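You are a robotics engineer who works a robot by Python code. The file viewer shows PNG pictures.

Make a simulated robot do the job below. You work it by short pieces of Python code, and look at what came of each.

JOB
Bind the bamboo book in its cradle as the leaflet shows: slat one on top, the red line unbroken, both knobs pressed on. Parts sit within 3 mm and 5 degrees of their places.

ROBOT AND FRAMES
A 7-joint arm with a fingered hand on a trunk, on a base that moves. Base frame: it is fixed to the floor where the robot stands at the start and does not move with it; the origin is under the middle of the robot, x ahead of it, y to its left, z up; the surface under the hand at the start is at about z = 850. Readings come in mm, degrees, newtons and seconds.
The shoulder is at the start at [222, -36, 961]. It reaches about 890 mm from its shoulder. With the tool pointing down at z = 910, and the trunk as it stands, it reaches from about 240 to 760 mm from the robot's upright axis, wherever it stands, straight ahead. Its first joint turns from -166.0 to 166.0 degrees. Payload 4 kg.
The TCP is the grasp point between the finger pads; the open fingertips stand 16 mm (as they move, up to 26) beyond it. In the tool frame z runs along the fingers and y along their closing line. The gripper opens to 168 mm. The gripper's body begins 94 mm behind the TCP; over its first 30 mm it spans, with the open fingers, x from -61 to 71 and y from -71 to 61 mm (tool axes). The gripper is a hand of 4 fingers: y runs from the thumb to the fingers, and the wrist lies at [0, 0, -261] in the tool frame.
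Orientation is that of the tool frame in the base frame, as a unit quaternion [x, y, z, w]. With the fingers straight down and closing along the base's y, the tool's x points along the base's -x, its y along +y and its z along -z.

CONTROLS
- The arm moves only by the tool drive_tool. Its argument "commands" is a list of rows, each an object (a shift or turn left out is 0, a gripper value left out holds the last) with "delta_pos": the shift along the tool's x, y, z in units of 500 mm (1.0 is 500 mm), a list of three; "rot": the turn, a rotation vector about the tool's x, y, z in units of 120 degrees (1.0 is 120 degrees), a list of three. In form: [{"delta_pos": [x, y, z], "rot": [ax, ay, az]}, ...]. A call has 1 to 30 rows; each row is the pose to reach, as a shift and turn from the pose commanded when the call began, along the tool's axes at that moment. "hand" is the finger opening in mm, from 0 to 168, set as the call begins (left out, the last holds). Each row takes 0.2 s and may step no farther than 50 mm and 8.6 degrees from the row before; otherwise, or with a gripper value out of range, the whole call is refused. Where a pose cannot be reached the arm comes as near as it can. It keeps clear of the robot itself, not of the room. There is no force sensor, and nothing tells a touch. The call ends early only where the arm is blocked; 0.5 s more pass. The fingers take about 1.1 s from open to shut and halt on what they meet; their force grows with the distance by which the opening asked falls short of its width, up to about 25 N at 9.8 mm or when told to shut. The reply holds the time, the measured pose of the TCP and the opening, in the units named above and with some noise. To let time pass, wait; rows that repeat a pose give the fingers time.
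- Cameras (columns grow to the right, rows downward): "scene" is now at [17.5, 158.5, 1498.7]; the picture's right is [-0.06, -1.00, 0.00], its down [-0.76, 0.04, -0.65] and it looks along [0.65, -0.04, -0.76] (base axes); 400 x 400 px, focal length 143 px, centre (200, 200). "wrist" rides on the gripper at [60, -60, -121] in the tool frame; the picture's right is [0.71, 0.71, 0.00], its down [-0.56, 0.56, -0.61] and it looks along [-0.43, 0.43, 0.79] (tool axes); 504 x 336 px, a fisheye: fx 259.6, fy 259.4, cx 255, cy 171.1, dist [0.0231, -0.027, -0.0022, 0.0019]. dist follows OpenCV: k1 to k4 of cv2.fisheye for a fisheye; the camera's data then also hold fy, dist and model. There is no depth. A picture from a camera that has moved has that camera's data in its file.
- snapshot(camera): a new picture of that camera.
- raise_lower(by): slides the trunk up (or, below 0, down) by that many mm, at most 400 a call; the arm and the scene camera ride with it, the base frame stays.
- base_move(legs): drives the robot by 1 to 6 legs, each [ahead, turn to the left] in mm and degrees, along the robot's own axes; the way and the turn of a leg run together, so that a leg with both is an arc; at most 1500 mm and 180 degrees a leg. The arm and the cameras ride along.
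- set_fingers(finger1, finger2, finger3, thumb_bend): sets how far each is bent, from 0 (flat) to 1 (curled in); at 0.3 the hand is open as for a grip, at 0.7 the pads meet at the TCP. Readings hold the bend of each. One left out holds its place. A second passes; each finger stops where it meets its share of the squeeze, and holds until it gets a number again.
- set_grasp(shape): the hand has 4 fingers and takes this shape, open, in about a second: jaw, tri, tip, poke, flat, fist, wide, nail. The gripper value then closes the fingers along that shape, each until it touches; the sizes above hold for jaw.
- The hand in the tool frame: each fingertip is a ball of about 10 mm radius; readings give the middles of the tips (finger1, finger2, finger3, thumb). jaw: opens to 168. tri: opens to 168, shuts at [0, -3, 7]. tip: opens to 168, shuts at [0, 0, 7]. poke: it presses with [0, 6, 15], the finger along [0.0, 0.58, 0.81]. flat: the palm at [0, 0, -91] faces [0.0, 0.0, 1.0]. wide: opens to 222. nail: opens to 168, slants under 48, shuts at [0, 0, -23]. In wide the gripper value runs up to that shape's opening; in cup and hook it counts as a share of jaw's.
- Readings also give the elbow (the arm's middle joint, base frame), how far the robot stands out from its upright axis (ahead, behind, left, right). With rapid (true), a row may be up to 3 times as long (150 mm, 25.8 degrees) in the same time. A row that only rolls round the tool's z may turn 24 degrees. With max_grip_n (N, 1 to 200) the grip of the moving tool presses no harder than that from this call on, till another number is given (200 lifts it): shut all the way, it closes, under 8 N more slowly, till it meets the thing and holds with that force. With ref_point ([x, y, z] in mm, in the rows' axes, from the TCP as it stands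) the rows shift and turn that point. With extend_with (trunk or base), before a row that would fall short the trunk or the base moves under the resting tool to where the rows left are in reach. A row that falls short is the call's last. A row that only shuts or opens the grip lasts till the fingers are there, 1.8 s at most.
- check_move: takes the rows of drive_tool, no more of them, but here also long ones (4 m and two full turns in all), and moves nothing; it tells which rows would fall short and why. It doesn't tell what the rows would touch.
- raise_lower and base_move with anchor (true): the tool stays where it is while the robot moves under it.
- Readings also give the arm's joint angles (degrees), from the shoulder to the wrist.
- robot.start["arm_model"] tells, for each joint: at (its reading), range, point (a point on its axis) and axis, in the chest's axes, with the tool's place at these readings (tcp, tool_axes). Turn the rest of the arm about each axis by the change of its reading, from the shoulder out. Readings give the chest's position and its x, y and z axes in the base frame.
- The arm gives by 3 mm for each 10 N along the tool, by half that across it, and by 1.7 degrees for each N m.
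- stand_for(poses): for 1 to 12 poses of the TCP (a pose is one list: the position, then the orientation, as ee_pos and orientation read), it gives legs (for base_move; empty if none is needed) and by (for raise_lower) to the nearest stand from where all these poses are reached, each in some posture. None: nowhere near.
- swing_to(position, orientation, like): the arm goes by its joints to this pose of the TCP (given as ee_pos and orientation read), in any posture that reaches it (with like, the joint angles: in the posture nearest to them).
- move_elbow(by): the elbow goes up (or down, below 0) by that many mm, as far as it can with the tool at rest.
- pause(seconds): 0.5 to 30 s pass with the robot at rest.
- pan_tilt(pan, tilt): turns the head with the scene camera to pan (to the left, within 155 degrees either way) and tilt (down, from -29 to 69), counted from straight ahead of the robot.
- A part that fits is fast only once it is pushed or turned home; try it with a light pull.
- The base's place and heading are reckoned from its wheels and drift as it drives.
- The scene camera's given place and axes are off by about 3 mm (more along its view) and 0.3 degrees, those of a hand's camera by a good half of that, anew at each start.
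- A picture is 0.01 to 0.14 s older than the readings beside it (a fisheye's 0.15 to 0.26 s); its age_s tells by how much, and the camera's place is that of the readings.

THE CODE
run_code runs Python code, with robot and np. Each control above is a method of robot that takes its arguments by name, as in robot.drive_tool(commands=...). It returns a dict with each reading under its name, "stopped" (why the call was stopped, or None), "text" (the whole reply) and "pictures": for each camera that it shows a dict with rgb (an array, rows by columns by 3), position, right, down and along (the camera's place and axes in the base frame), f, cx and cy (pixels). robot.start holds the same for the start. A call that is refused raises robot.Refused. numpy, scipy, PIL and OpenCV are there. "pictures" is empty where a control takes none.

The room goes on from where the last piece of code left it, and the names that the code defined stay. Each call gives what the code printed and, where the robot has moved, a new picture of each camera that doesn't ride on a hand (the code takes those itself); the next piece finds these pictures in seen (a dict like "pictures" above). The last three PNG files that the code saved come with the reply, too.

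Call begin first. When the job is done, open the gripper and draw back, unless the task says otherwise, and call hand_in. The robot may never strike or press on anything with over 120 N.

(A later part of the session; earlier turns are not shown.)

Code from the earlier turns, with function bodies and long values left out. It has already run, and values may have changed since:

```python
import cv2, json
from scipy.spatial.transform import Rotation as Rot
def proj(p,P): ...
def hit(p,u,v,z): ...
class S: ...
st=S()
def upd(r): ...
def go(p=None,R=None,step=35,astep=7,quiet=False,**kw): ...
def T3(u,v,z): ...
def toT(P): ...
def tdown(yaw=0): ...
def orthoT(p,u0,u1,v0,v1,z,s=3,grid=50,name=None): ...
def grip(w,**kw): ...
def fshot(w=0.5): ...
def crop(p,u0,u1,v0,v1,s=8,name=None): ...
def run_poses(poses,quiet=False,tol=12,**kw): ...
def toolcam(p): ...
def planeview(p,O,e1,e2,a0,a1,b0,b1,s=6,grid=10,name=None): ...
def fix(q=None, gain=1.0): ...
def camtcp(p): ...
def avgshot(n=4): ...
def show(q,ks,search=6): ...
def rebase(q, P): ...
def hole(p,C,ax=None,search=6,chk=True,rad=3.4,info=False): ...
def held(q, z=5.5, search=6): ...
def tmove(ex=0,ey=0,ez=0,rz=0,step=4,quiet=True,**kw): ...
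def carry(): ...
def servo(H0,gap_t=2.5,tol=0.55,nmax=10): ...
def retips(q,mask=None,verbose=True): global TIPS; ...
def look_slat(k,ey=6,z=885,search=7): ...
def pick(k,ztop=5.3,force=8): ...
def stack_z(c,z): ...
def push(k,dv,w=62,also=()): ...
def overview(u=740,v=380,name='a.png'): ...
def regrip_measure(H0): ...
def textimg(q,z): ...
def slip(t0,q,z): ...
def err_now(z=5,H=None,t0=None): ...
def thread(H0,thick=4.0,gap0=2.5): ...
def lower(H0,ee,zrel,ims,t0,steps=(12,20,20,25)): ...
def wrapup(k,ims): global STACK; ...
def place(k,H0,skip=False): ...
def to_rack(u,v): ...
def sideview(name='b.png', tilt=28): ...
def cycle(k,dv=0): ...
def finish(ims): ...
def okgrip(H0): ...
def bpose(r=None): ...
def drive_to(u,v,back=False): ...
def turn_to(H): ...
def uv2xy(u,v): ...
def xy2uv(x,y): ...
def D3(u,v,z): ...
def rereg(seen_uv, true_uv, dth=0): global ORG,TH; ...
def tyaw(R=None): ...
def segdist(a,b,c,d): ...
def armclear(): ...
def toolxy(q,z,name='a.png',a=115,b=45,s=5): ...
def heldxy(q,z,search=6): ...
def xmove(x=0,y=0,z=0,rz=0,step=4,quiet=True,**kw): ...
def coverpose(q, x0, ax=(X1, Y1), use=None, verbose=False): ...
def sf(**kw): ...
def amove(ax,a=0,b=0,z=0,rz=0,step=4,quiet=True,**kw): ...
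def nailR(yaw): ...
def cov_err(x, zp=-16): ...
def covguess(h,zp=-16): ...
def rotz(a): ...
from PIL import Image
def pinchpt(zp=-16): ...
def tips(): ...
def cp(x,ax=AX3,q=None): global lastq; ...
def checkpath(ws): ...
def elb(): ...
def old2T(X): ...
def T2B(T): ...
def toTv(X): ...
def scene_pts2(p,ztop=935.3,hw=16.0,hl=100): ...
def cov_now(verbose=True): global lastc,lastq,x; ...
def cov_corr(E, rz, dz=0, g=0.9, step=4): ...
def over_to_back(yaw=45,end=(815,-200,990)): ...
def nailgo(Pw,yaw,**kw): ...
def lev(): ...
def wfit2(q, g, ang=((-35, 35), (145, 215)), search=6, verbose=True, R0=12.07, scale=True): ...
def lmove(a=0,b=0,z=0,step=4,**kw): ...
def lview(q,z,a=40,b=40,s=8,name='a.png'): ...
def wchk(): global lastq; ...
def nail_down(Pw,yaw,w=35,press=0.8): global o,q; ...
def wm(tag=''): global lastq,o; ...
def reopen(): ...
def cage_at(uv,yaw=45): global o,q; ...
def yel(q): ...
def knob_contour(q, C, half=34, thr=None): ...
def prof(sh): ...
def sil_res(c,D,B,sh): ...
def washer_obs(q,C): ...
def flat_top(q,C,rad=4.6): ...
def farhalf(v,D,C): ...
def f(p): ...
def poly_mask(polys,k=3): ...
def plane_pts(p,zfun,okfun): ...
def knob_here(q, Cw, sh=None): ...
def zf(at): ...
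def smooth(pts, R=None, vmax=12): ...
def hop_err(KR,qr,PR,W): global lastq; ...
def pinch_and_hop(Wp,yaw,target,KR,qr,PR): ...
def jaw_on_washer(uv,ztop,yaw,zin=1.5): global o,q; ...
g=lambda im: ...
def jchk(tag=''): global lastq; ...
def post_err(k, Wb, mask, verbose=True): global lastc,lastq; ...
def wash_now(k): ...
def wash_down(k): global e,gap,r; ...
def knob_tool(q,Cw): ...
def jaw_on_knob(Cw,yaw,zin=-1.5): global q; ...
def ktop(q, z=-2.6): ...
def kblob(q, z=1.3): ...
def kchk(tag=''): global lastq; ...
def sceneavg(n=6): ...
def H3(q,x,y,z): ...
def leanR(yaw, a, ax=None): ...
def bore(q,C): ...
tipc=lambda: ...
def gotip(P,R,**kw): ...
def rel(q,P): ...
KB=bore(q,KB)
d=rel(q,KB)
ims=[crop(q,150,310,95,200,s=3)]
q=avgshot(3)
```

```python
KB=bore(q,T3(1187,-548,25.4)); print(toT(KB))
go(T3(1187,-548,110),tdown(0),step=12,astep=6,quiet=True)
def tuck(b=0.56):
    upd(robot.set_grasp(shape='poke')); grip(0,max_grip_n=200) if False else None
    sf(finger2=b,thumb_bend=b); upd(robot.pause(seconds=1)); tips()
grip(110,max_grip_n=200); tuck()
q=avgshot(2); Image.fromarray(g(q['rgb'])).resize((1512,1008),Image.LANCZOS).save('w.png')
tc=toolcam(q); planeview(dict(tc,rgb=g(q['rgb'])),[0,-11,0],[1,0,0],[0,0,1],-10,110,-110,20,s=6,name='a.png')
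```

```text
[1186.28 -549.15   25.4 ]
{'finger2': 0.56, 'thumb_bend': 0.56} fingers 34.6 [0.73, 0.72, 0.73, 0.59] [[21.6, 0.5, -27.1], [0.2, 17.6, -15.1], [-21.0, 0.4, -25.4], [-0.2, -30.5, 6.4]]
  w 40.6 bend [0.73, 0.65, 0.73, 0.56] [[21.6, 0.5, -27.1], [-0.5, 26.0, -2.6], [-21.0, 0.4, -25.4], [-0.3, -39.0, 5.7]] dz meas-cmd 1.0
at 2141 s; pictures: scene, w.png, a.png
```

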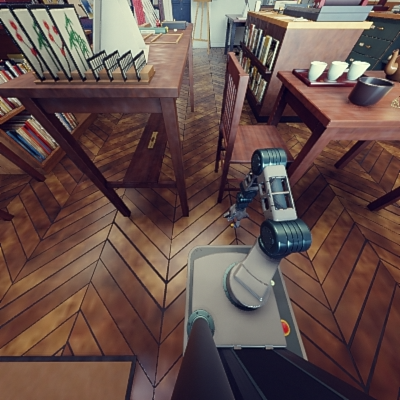

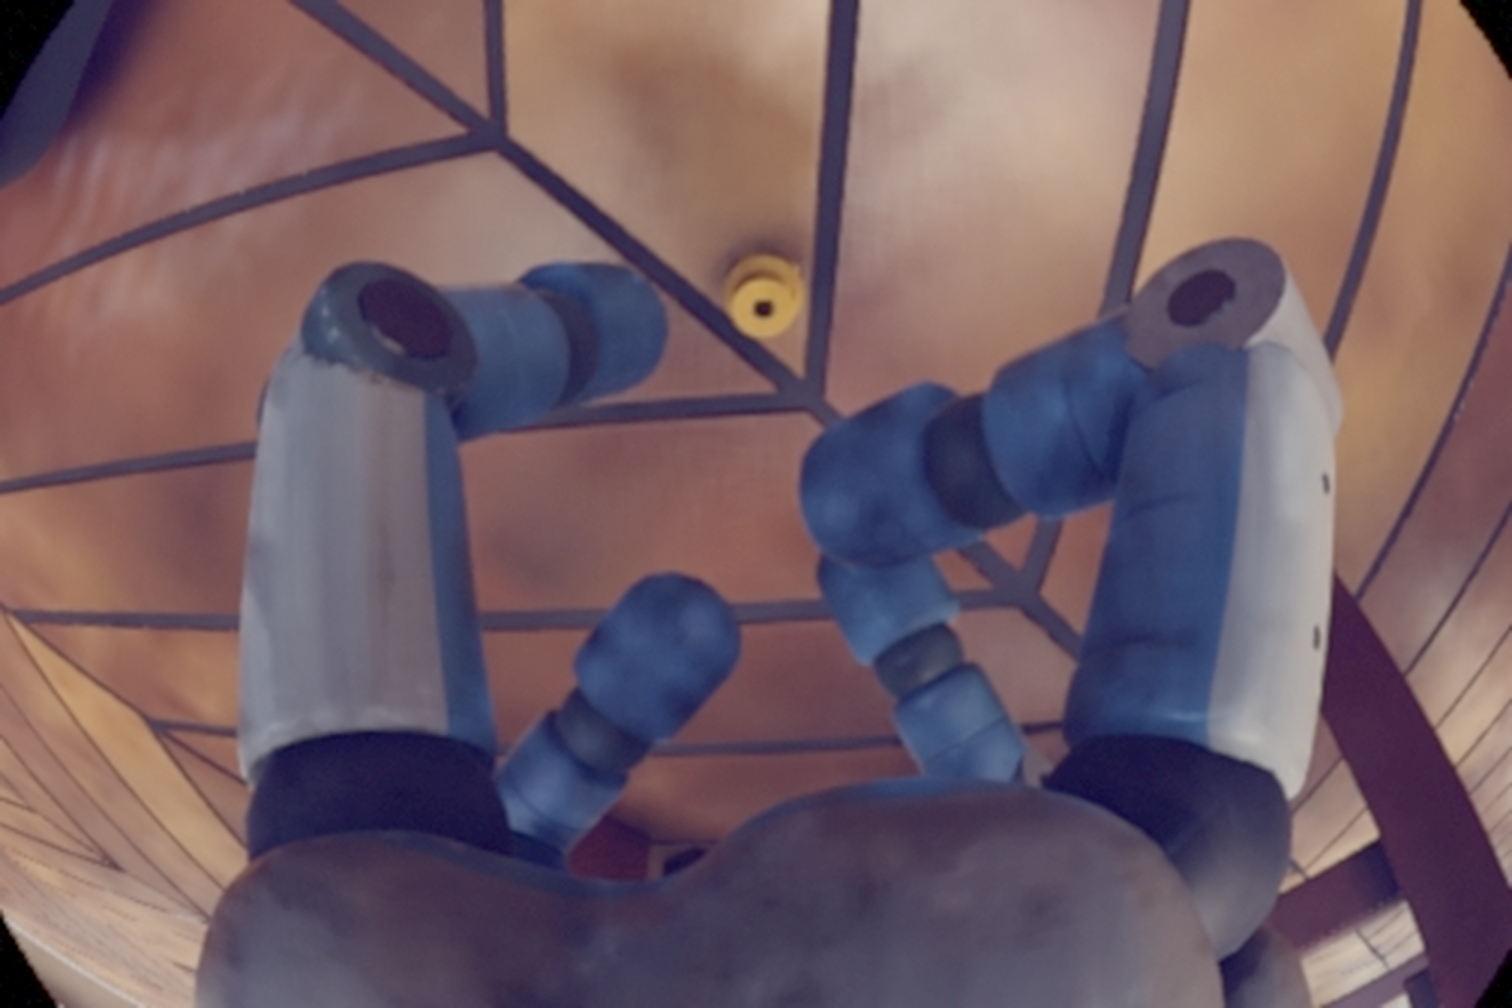

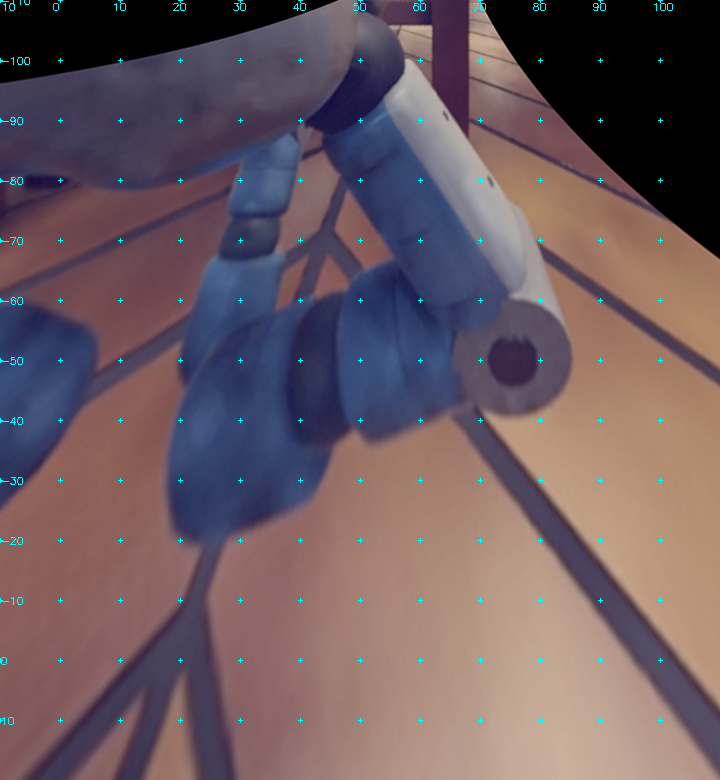

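```python
upd(robot.pause(seconds=2)); tips()
def pR(tau,yaw=0): return tdown(yaw)*Rot.from_euler('y',tau,degrees=True)
tp=lambda P,R: (P-R.apply([0,0,6.5]),R)
K0=T3(1186.3,-549.2,12)
checkpath([tp(K0+[0,0,60],pR(-33)),tp(K0,pR(-33)),tp(K0+[0,0,12],pR(0)),tp(K0+[0,0,12],pR(44))])
gotip(K0+[0,0,55],pR(-33),step=10,astep=4); q=fshot(); fix(q,0.7); print(elb(),st.r['joint angles']); tips()
KB=bore(q,KB); print(toT(KB),rel(q,KB)); Image.fromarray(g(q['rgb'])).resize((1512,1008),Image.LANCZOS).save('w.png')
```

```text
w 40.6 bend [0.73, 0.56, 0.73, 0.56] [[21.6, 0.5, -27.1], [0.3, 39.2, 6.6], [-21.0, 0.4, -25.4], [-0.3, -39.0, 5.7]] dz meas-cmd 1.0
every row is in reach
fingertips at the last pose, as now bent (base frame): [[1058.0, -859.0, 64.0], [1061.0, -819.0, 26.0], [1086.0, -867.0, 35.0], [1039.0, -894.0, 26.0]]
[1020. -582.  575.] [17.2, -49.4, 78.4, 105.7, 28.2, 13.6, 30.3]
  w 40.6 bend [0.73, 0.56, 0.73, 0.56] [[21.6, 0.5, -27.1], [0.3, 39.2, 6.6], [-21.0, 0.4, -25.4], [-0.3, -39.0, 5.7]] dz meas-cmd 0.3
[1183.71 -548.51   25.4 ] [ -0.09  -1.1  -43.54]
at 2145 s; pictures: scene, w.png
```

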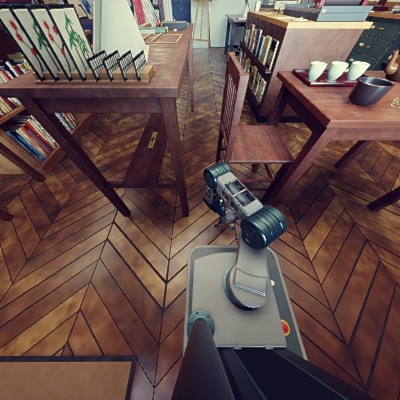

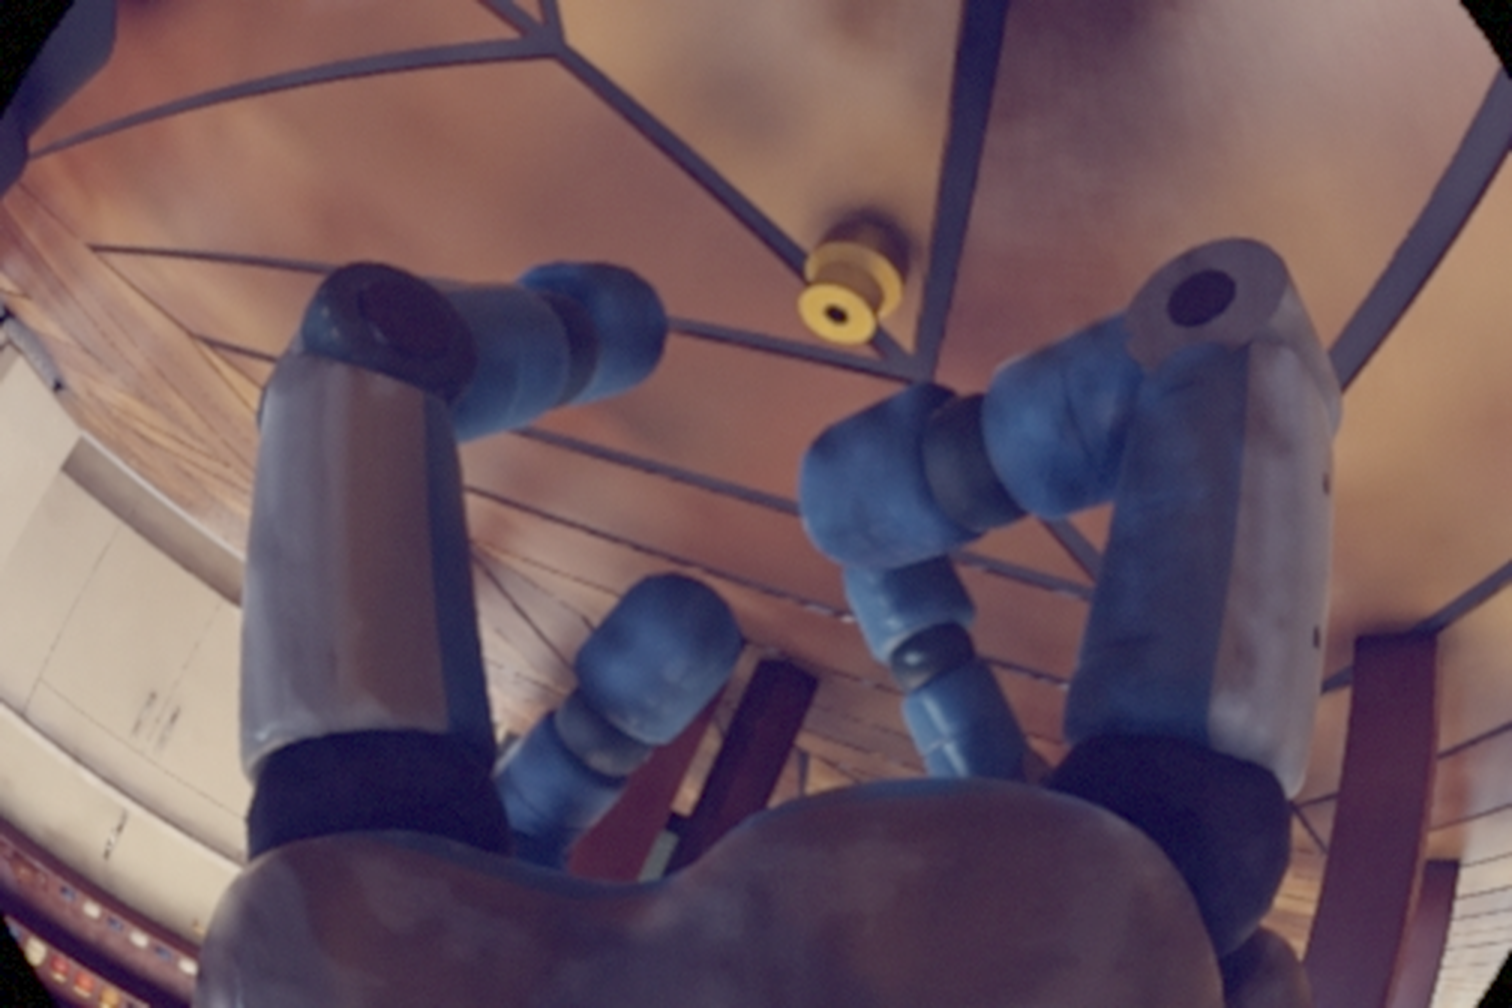

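```python
def touch_down(n=8,d=1.3,idx=(1,3)):
    ft0=np.array(st.r['fingertips']); z0=st.mp[2]
    for k in range(n):
        go(st.p+[0,0,-d],step=2,quiet=True); ch=np.abs(np.array(st.r['fingertips'])-ft0).max(1); print('   tip z cmd %.1f meas %.1f'%(tipc()[2],(st.mp+st.mR.apply([0,0,6.5]))[2]),ch)
        if ch.max()>0.4: return True
    return False
go(st.p+rel(q,KB)+[0,0,-25.4+28]+D3(1,0,0),step=8,quiet=True); q=fshot(); KB=bore(q,KB); print(rel(q,KB))
go(st.p+rel(q,KB)+[0,0,-25.4+17]+D3(1,0,0),step=4,quiet=True); touch_down()
q=fshot(); fl=(camtcp(q)+q['R'].apply([0,0,6.5]))[2]-11.5; KB=bore(q,np.r_[KB[:2],fl+25.4]); print('floor',fl,rel(q,KB)); Image.fromarray(g(q['rgb'])).resize((1512,1008),Image.LANCZOS).save('w.png')
```

```text
[-2.81 -0.35 -4.63]
   tip z cmd 12.9 meas 13.5 [0. 0. 0. 0.]
   tip z cmd 11.6 meas 12.5 [0. 0. 0. 0.]
   tip z cmd 10.3 meas 12.5 [0.  0.4 0.  1.8]
floor 0.8057644594807947 [-4.27  0.32 13.9 ]
at 2150 s; pictures: scene, w.png
```

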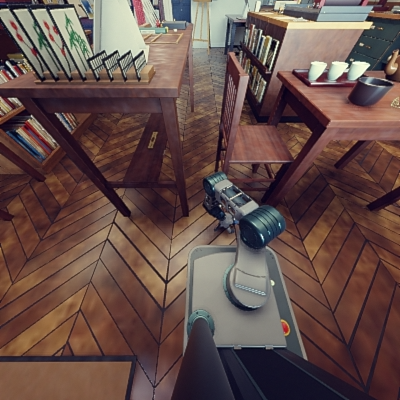

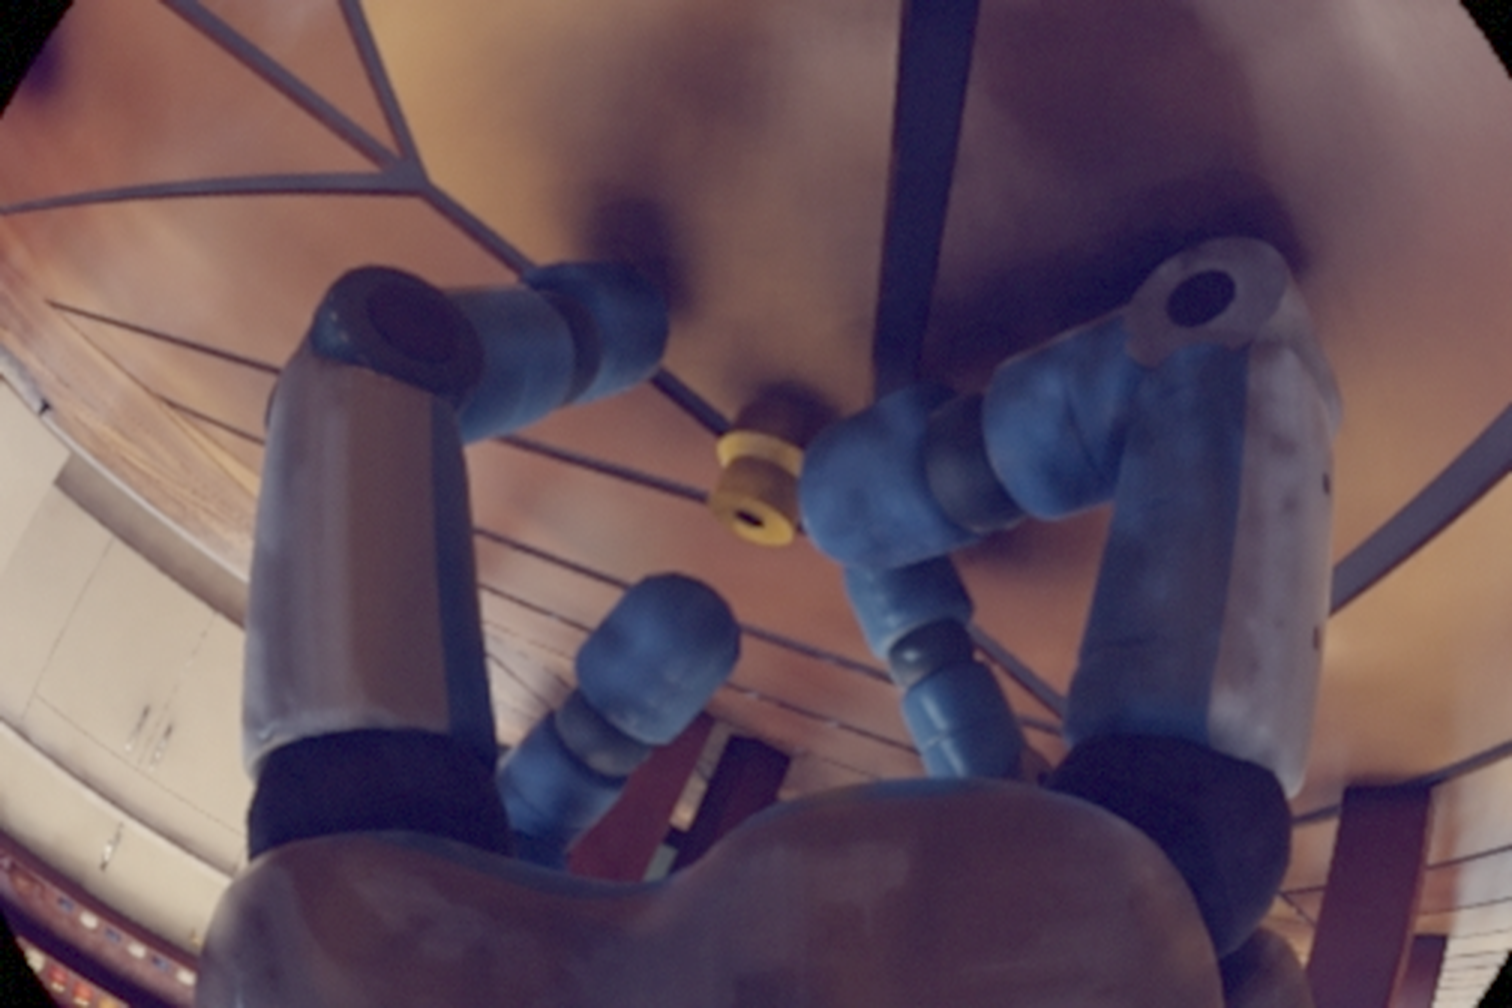

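```python
def circ(C,ax,r,n=48):
    ax=np.asarray(ax,float); e1=np.cross(ax,[0.3,0.5,0.81]); e1/=np.linalg.norm(e1); e2=np.cross(ax,e1); a=np.arange(n)*2*np.pi/n; D=np.cos(a)[:,None]*e1+np.sin(a)[:,None]*e2; return C+r*D,D
def draw_knob(q,F,ax,s=12,half=32):
    # F: centre of the flat top; ax: unit vector from the flat top to the bore
    u,v=proj(q,F+12*ax).astype(int); im=g(crop(q,u-half,u+half,v-half,v+half,s=s)).copy()
    for d,r in((0,4.75),(3.9,11.8),(12.7,11.8),(12.7,8.8),(25.4,8.8),(25.4,3.1)):
        P,_=circ(F+d*ax,ax,r); uv=(proj(q,P)-[u-half,v-half]+0.5)*s
        for p in uv: cv2.circle(im,(int(p[0]),int(p[1])),1,(0,255,255),-1)
    return im
q=avgshot(4); print('tip centre',toT(camtcp(q)+q['R'].apply([0,0,6.5])),toT(tipc()))
ims=[]
for z in (27.5,25.4,23.3):
    B=bore(q,np.r_[hit(q,749/3-.33,519/3-.33,z)[:2],z]); print(z,toT(B),rel(q,B)); ims.append(draw_knob(q,B-[0,0,25.4],np.array([0,0,1.]),s=8))
Image.fromarray(np.hstack(ims)).save('a.png')
```

```text
tip centre [1185.35 -550.72   12.31] [1184.65 -550.87   10.35]
27.5 [1178.59 -552.99   27.5 ] [-7.13 -0.25 15.19]
25.4 [1182.73 -550.78   25.4 ] [-2.53  0.69 13.09]
23.3 [1186.85 -548.53   23.3 ] [ 2.07  1.67 10.99]
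at 2151 s; pictures: scene, a.png
```

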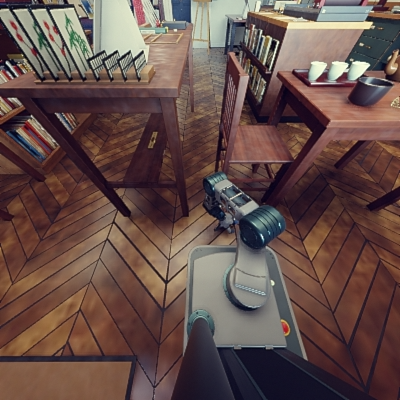

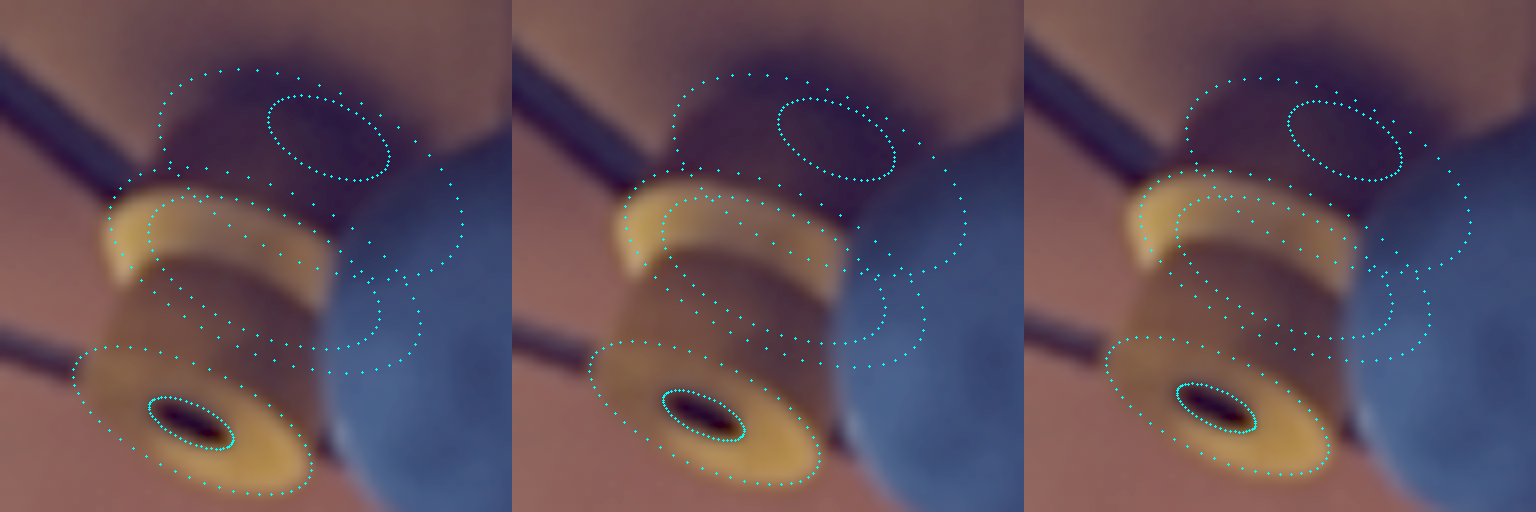

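```python
go(st.p+[-0.5,1.0,1.2],quiet=True,max_grip_n=8)
sf(finger2=0.62,thumb_bend=0.62); upd(robot.pause(seconds=0.8)); tips()
go(st.p,quiet=True,max_grip_n=4) if False else upd(robot.drive_tool(commands=[{}],max_grip_n=4))
sf(finger2=0.675,thumb_bend=0.675); upd(robot.pause(seconds=1.5)); tips()
kc=lambda q: g(crop(q,205,305,105,205,s=4))
q=fshot(); ims=[kc(q)]
for k in range(2):
    go(st.p+[0,0,3],step=2,quiet=True); q=fshot(); tips(); ims.append(kc(q))
Image.fromarray(np.hstack(ims)).save('a.png')
```

```text
{'finger2': 0.62, 'thumb_bend': 0.62} fingers 34.3 [0.73, 0.57, 0.73, 0.62] [[21.6, 0.5, -27.1], [-0.2, 36.8, 6.1], [-21.0, 0.4, -25.4], [-0.1, -28.1, 8.2]]
  w 32.1 bend [0.73, 0.58, 0.73, 0.62] [[21.6, 0.5, -27.1], [0.0, 35.5, 6.6], [-21.0, 0.4, -25.4], [-0.3, -25.6, 6.5]] dz meas-cmd 1.4
{'finger2': 0.675, 'thumb_bend': 0.675} fingers 31.5 [0.73, 0.58, 0.73, 0.64] [[21.6, 0.5, -27.1], [0.0, 35.5, 6.6], [-21.0, 0.4, -25.4], [0.0, -24.7, 6.2]]
  w 31.6 bend [0.73, 0.58, 0.73, 0.64] [[21.6, 0.5, -27.1], [0.0, 35.5, 6.6], [-21.0, 0.4, -25.4], [0.0, -24.7, 6.2]] dz meas-cmd 2.1
  w 31.4 bend [0.73, 0.58, 0.73, 0.64] [[21.6, 0.5, -27.1], [0.0, 35.5, 6.6], [-21.0, 0.4, -25.4], [0.2, -22.7, 6.8]] dz meas-cmd 0.5
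  w 31.4 bend [0.73, 0.58, 0.73, 0.64] [[21.6, 0.5, -27.1], [0.0, 35.5, 6.6], [-21.0, 0.4, -25.4], [0.2, -22.7, 6.8]] dz meas-cmd -0.9
at 2159 s; pictures: scene, a.png
```

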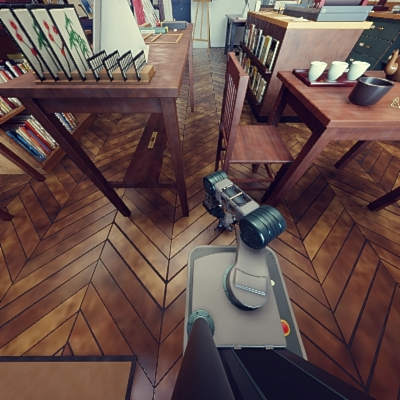

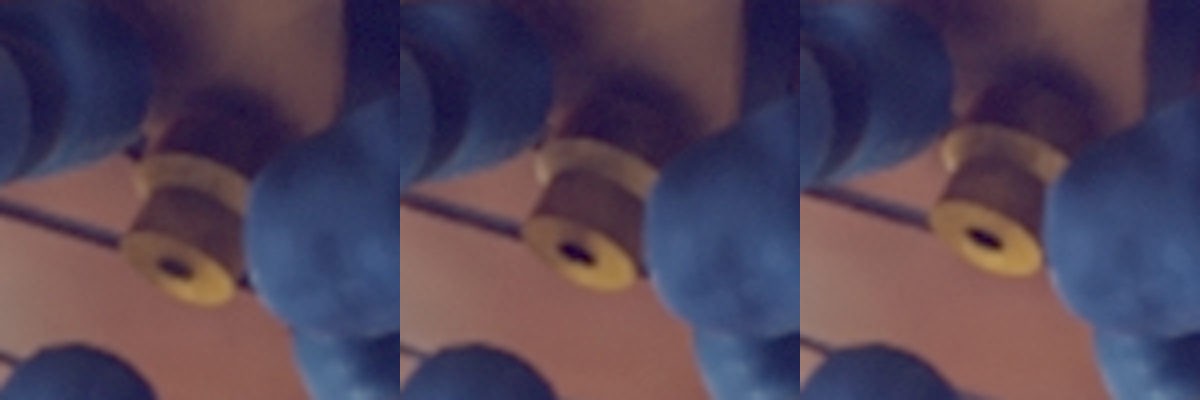

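```python
upd(robot.drive_tool(commands=[{}],max_grip_n=10))
sf(finger2=0.63,thumb_bend=0.63); upd(robot.pause(seconds=1.5)); tips()
go(st.p+[0,0,13.3-tipc()[2]],step=2,quiet=True); q=fshot(); ims=[kc(q)]; print(toT(camtcp(q)+q['R'].apply([0,0,6.5])))
upd(robot.drive_tool(commands=[{}],max_grip_n=5))
sf(finger2=0.675,thumb_bend=0.675); upd(robot.pause(seconds=1.5)); tips(); q=fshot(); ims.append(kc(q))
for k in range(2):
    go(st.p+[0,0,3],step=2,quiet=True); q=fshot(); tips(); ims.append(kc(q))
Image.fromarray(np.hstack(ims)).save('a.png')
```

```text
{'finger2': 0.63, 'thumb_bend': 0.63} fingers 30.6 [0.73, 0.62, 0.73, 0.63] [[21.6, 0.5, -27.1], [0.5, 26.6, 6.4], [-21.0, 0.4, -25.4], [-0.1, -24.5, 6.2]]
  w 30.6 bend [0.73, 0.63, 0.73, 0.63] [[21.6, 0.5, -27.1], [-0.1, 23.5, 6.6], [-21.0, 0.4, -25.4], [-0.1, -24.5, 6.2]] dz meas-cmd -1.0
[1184.15 -551.1    13.75]
{'finger2': 0.675, 'thumb_bend': 0.675} fingers 29.3 [0.73, 0.64, 0.73, 0.67] [[21.6, 0.5, -27.1], [-0.1, 21.3, 7.6], [-21.0, 0.4, -25.4], [0.3, -19.3, 8.7]]
  w 26.9 bend [0.73, 0.63, 0.73, 0.67] [[21.6, 0.5, -27.1], [0.4, 22.6, 9.5], [-21.0, 0.4, -25.4], [0.2, -14.8, 6.3]] dz meas-cmd 0.8
  w 30.2 bend [0.73, 0.64, 0.73, 0.66] [[21.6, 0.5, -27.1], [0.1, 20.8, 8.0], [-21.0, 0.4, -25.4], [0.7, -19.8, 7.6]] dz meas-cmd -0.3
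  w 26.9 bend [0.73, 0.63, 0.73, 0.67] [[21.6, 0.5, -27.1], [0.2, 22.2, 8.7], [-21.0, 0.4, -25.4], [0.0, -15.3, 7.0]] dz meas-cmd 1.2
at 2170 s; pictures: scene, a.png
```

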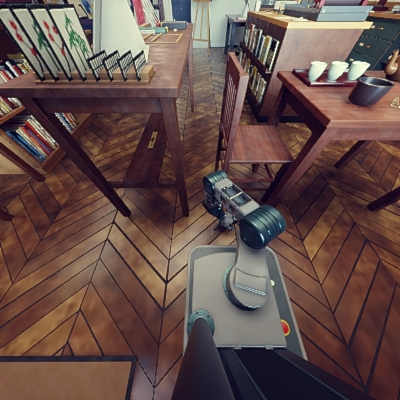

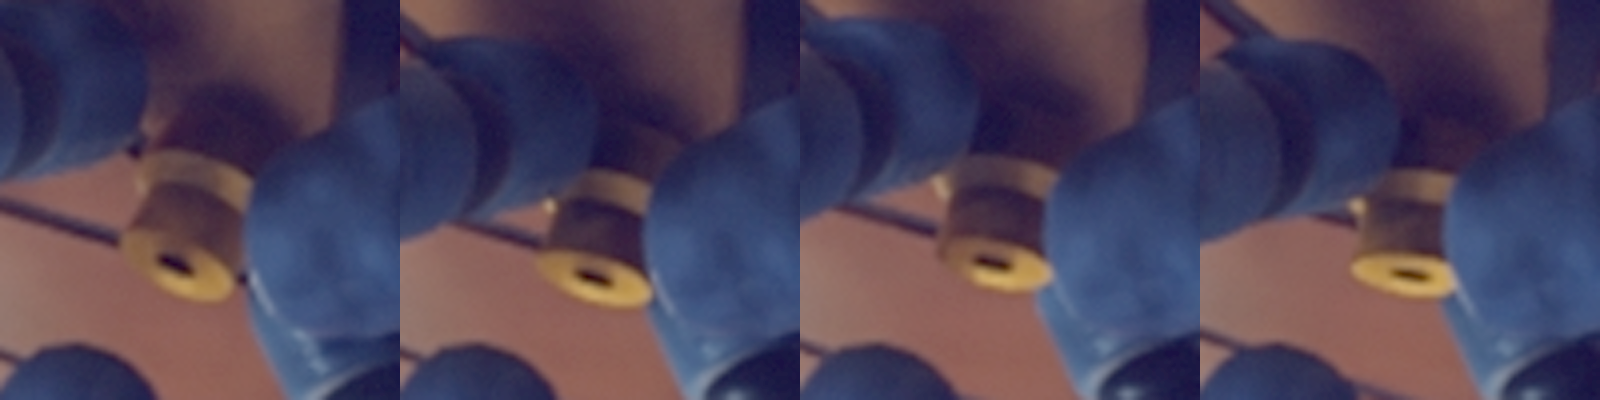

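```python
go(st.p+[0,0,13.5-tipc()[2]],step=2,quiet=True,max_grip_n=200)
sf(finger2=0.62,thumb_bend=0.62); upd(robot.pause(seconds=1.5)); tips(); q=avgshot(3)
B=bore(q,np.r_[hit(q,749/3-.33,519/3-.33,24.5)[:2],24.5]); print(toT(B),rel(q,B)); Image.fromarray(draw_knob(q,B-[0,0,25.4],np.array([0,0,1.]),s=8,half=50)).save('a.png')
```

```text
{'finger2': 0.62, 'thumb_bend': 0.62} fingers 32.2 [0.73, 0.62, 0.73, 0.62] [[21.6, 0.5, -27.1], [0.1, 25.9, 6.8], [-21.0, 0.4, -25.4], [0.5, -27.4, 6.2]]
  w 32.1 bend [0.73, 0.62, 0.73, 0.62] [[21.6, 0.5, -27.1], [-0.4, 27.1, 6.0], [-21.0, 0.4, -25.4], [-0.3, -26.2, 7.4]] dz meas-cmd -0.5
[1186.71 -552.33   24.5 ] [ 1.91 -3.41  9.95]
at 2174 s; pictures: scene, a.png
```

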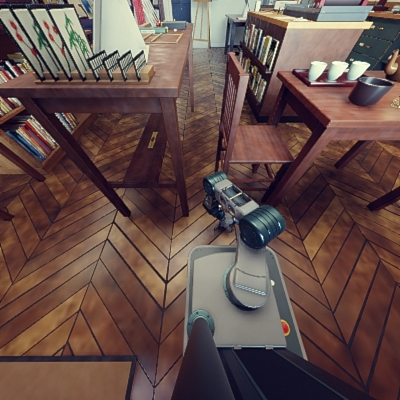

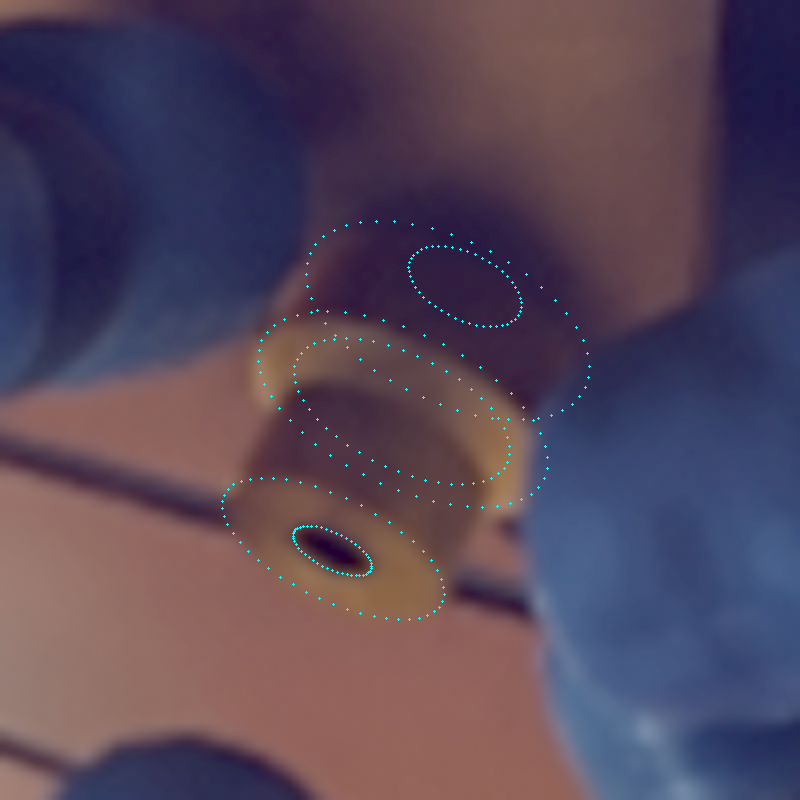

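```python
def centre_inv(z=24.5):
    global q
    q=fshot(); B=bore(q,np.r_[Bp[:2],z]); d=rel(q,B); print('  rel',d,'tip z',(camtcp(q)+q['R'].apply([0,0,6.5]))[2]); return d,B
Bp=B; d=rel(q,B); go(st.p+np.r_[d[:2],-0.8],step=2,quiet=True); d,Bp=centre_inv()
if np.linalg.norm(d[:2])>1.3: go(st.p+np.r_[d[:2]*.7,0],step=2,quiet=True); d,Bp=centre_inv()
ims=[kc(q)]; sf(finger2=0.645,thumb_bend=0.645); sf(finger2=0.665,thumb_bend=0.665); upd(robot.pause(seconds=0.7)); tips(); q=fshot(); ims.append(kc(q))
for k in range(2):
    go(st.p+[0,0,3],step=2,quiet=True); q=fshot(); tips(); ims.append(kc(q))
Image.fromarray(np.hstack(ims)).save('a.png')
```

```text
rel [-2.65 -1.04 12.05] tip z 12.452224398432255
  rel [ 1.19 -0.24 10.45] tip z 14.051142950597685
{'finger2': 0.645, 'thumb_bend': 0.645} fingers 30.1 [0.73, 0.64, 0.73, 0.64] [[21.6, 0.5, -27.1], [0.2, 21.3, 5.4], [-21.0, 0.4, -25.4], [-0.2, -21.7, 7.0]]
{'finger2': 0.665, 'thumb_bend': 0.665} fingers 28.4 [0.73, 0.65, 0.73, 0.66] [[21.6, 0.5, -27.1], [-0.4, 18.7, 7.5], [-21.0, 0.4, -25.4], [0.5, -17.9, 6.2]]
  w 28.3 bend [0.73, 0.65, 0.73, 0.66] [[21.6, 0.5, -27.1], [0.2, 20.5, 7.9], [-21.0, 0.4, -25.4], [0.5, -17.9, 6.2]] dz meas-cmd 1.3
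  w 28.3 bend [0.73, 0.65, 0.73, 0.66] [[21.6, 0.5, -27.1], [0.2, 20.5, 7.9], [-21.0, 0.4, -25.4], [0.5, -17.9, 6.2]] dz meas-cmd -0.5
  w 28.3 bend [0.73, 0.65, 0.73, 0.66] [[21.6, 0.5, -27.1], [0.2, 20.5, 7.9], [-21.0, 0.4, -25.4], [0.5, -17.9, 6.2]] dz meas-cmd -0.6
at 2182 s; pictures: scene, a.png
```

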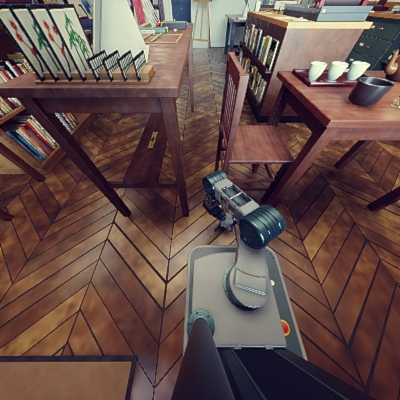

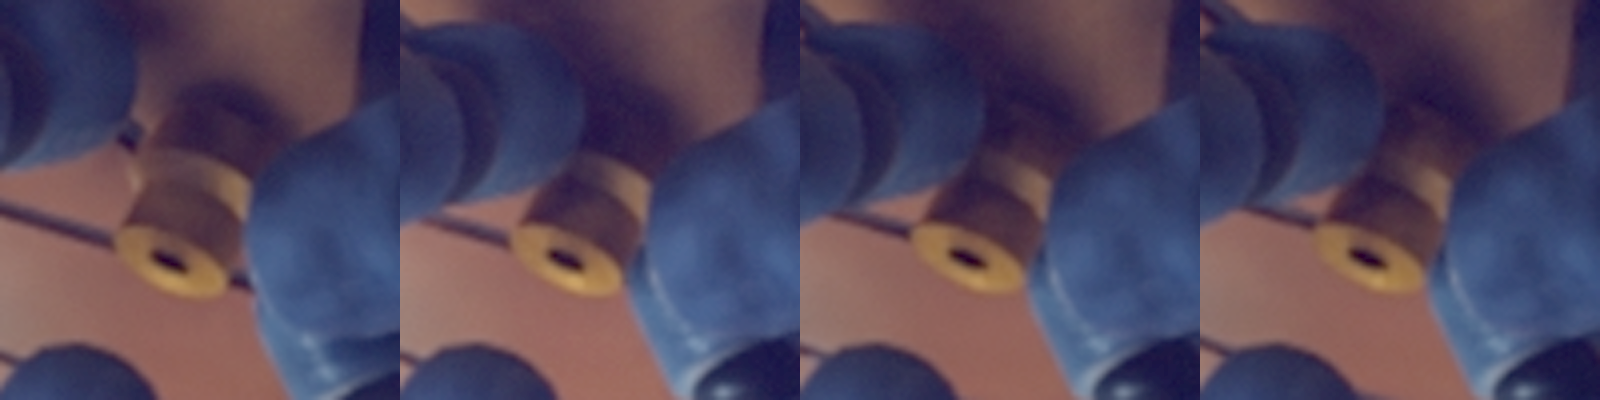

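```python
def swing(t0,t1,h,yaw=0,n=None):
    P=tipc(); P[2]=h; n=n or int(np.ceil(abs(t1-t0)/2.5))
    run_poses([tp(P,pR(t,yaw)) for t in np.linspace(t0,t1,n+1)[1:]],quiet=True)
ims=[]
go(st.p+[0,0,22-tipc()[2]],step=2,quiet=True)
for a,b in((-33,-5),(-5,25),(25,42)):
    swing(a,b,22.5); q=fshot(); ims.append(kc(q)); tips(); print(elb(),toT(camtcp(q)+q['R'].apply([0,0,6.5])))
Image.fromarray(np.hstack(ims)).save('a.png'); Image.fromarray(g(q['rgb'])).resize((1008,672),Image.LANCZOS).save('w.png')
```

```text
w 28.3 bend [0.73, 0.65, 0.73, 0.66] [[21.6, 0.5, -27.1], [0.2, 20.5, 7.9], [-21.0, 0.4, -25.4], [0.5, -17.9, 6.2]] dz meas-cmd 0.2
[1159. -566.  575.] [1186.66 -554.04   22.56]
  w 28.3 bend [0.73, 0.65, 0.73, 0.66] [[21.6, 0.5, -27.1], [0.2, 20.5, 7.9], [-21.0, 0.4, -25.4], [0.5, -17.9, 6.2]] dz meas-cmd 1.3
[1318. -601.  544.] [1187.3  -554.81   24.18]
  w 28.3 bend [0.73, 0.65, 0.73, 0.66] [[21.6, 0.5, -27.1], [0.2, 20.5, 7.9], [-21.0, 0.4, -25.4], [0.5, -17.9, 6.2]] dz meas-cmd 0.6
[1371. -642.  482.] [1186.08 -552.55   22.66]
at 2191 s; pictures: scene, a.png, w.png
```

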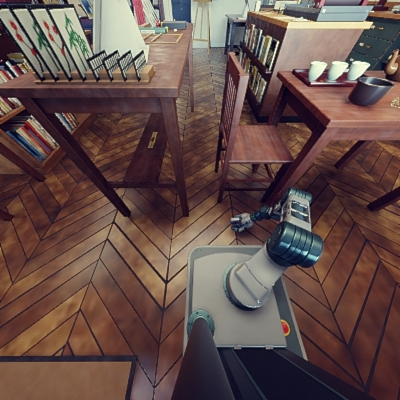

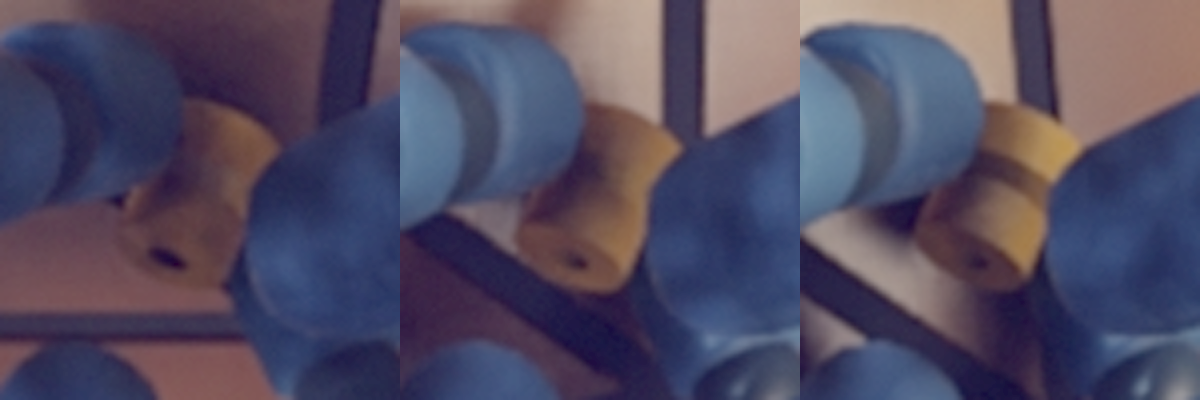

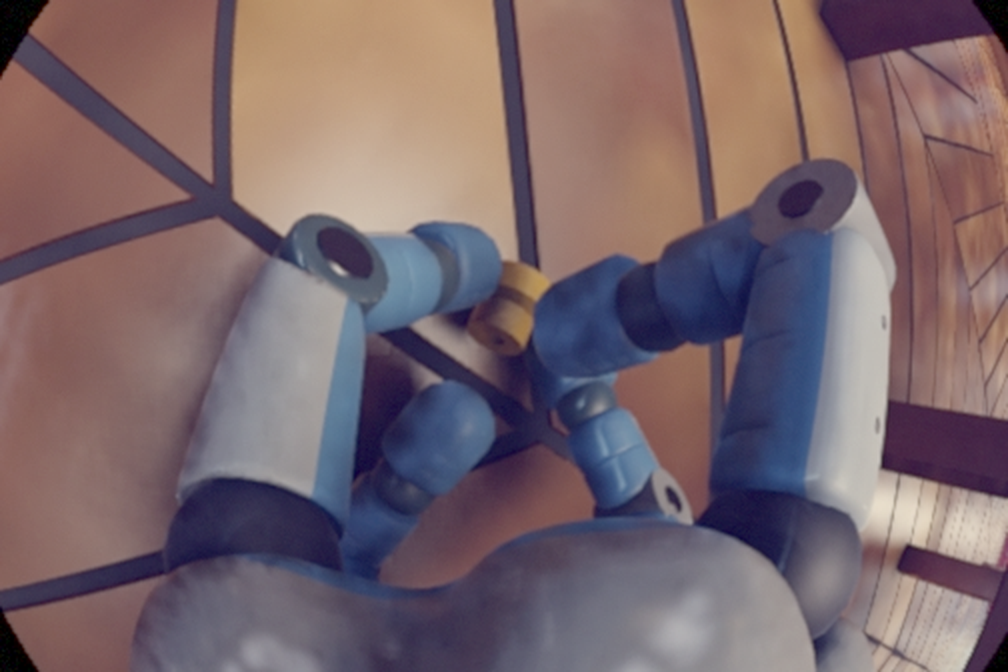

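```python
go(st.p+[0,0,-2],step=2,quiet=True); sf(finger2=0.62,thumb_bend=0.62); upd(robot.pause(seconds=1.5)); q=fshot(); ims=[kc(q)]
upd(robot.pause(seconds=1)); q=fshot(); ims.append(kc(q)); Image.fromarray(np.hstack(ims)).save('b.png')
go(st.p+[0,0,40],step=8,quiet=True); swing(42,0,60); sf(finger2=0.56,thumb_bend=0.56); q=avgshot(3); qL1=q
Image.fromarray(g(q['rgb'])).resize((1512,1008),Image.LANCZOS).save('w.png')
orthoT(dict(q,rgb=g(q['rgb'])),1160,1220,-585,-525,12,s=12,grid=5,name='a.png')
```

```text
{'finger2': 0.62, 'thumb_bend': 0.62} fingers 32.3 [0.73, 0.62, 0.73, 0.62] [[21.6, 0.5, -27.1], [0.3, 26.4, 6.6], [-21.0, 0.4, -25.4], [-0.1, -26.5, 7.8]]
{'finger2': 0.56, 'thumb_bend': 0.56} fingers 40.1 [0.73, 0.56, 0.73, 0.56] [[21.6, 0.5, -27.1], [0.2, 39.3, 7.0], [-21.0, 0.4, -25.4], [-0.1, -39.0, 6.9]]
at 2203 s; pictures: scene, b.png, w.png, a.png
```

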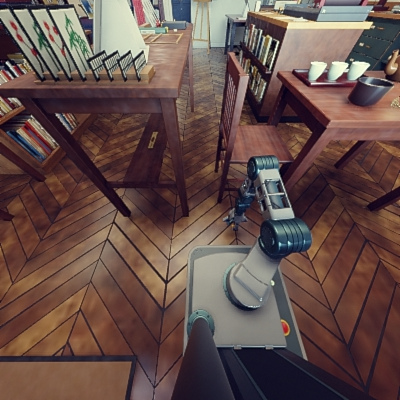

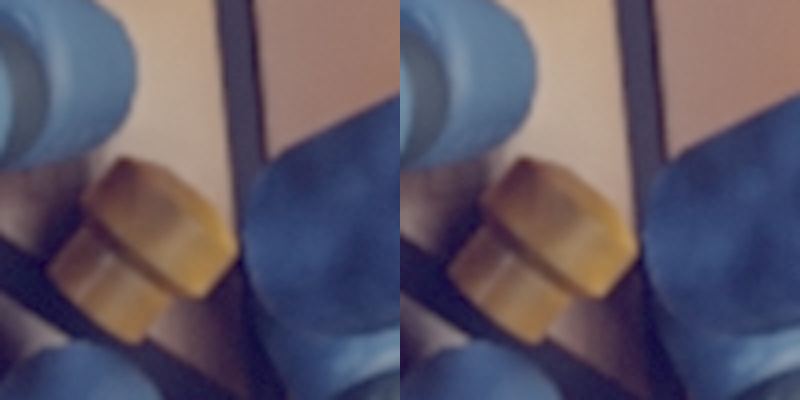

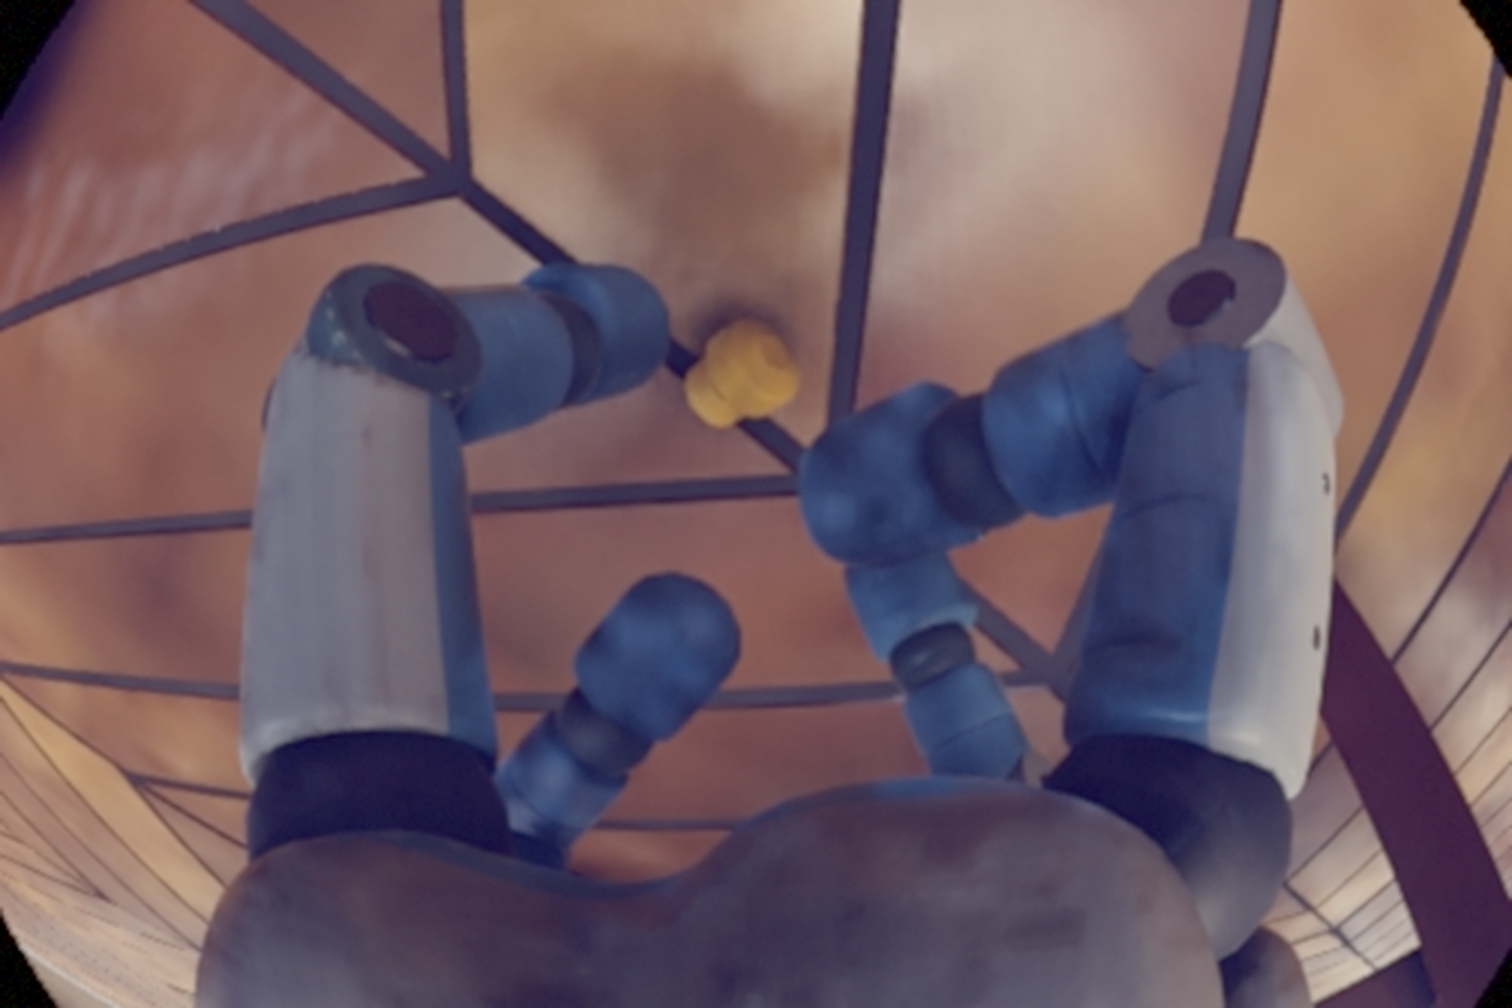

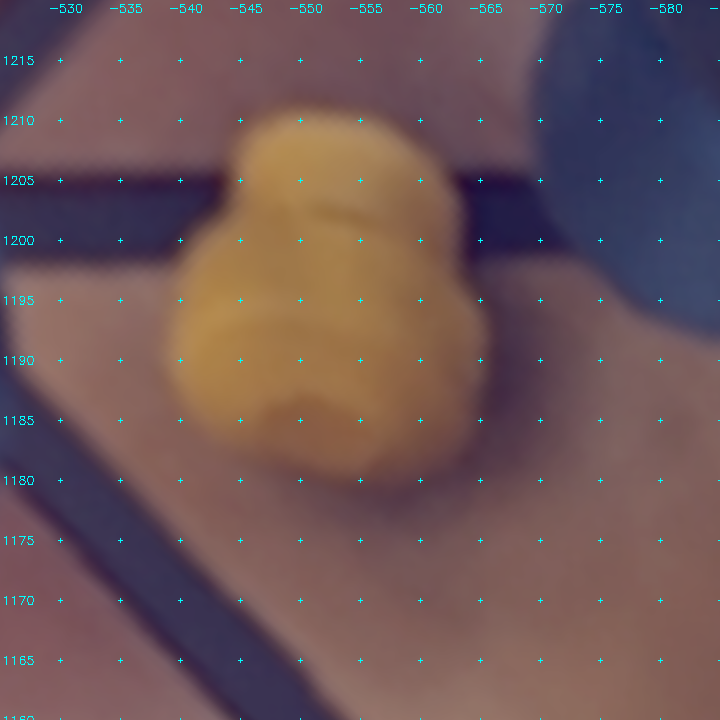

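```python
KCIR=((0,4.75),(3.9,11.8),(13.6,11.8),(16.9,8.8),(25.4,8.8),(25.4,3.1))
def draw_knob(q,F,ax,s=12,half=32):
    u,v=proj(q,F+12*ax).astype(int); im=g(crop(q,u-half,u+half,v-half,v+half,s=s)).copy()
    for d,r in KCIR:
        P,_=circ(F+d*ax,ax,r); uv=(proj(q,P)-[u-half,v-half]+0.5)*s
        for p in uv: cv2.circle(im,(int(p[0]),int(p[1])),1,(0,255,255),-1)
    return im
axL=D3(np.cos(np.radians(14)),0,-np.sin(np.radians(14))); FL=T3(1182.7,-552.2,14.6)
ims=[draw_knob(qL1,FL,axL,s=8)]
HC=FL+8.7*axL
gotip(HC+[0,0,40],pR(-33),step=8,astep=3); q=avgshot(3); fix(q,0.7); ims.append(draw_knob(q,FL,axL,s=8)); print(rel(q,HC))
go(st.p+rel(q,HC)+[0,0,8],step=6,quiet=True); q=avgshot(3); ims.append(draw_knob(q,FL,axL,s=8)); print(rel(q,HC))
Image.fromarray(np.hstack(ims)).save('a.png')
```

```text
[ -0.1   -0.64 -39.88]
[-0.9   2.75 -7.28]
at 2208 s; pictures: scene, a.png
```

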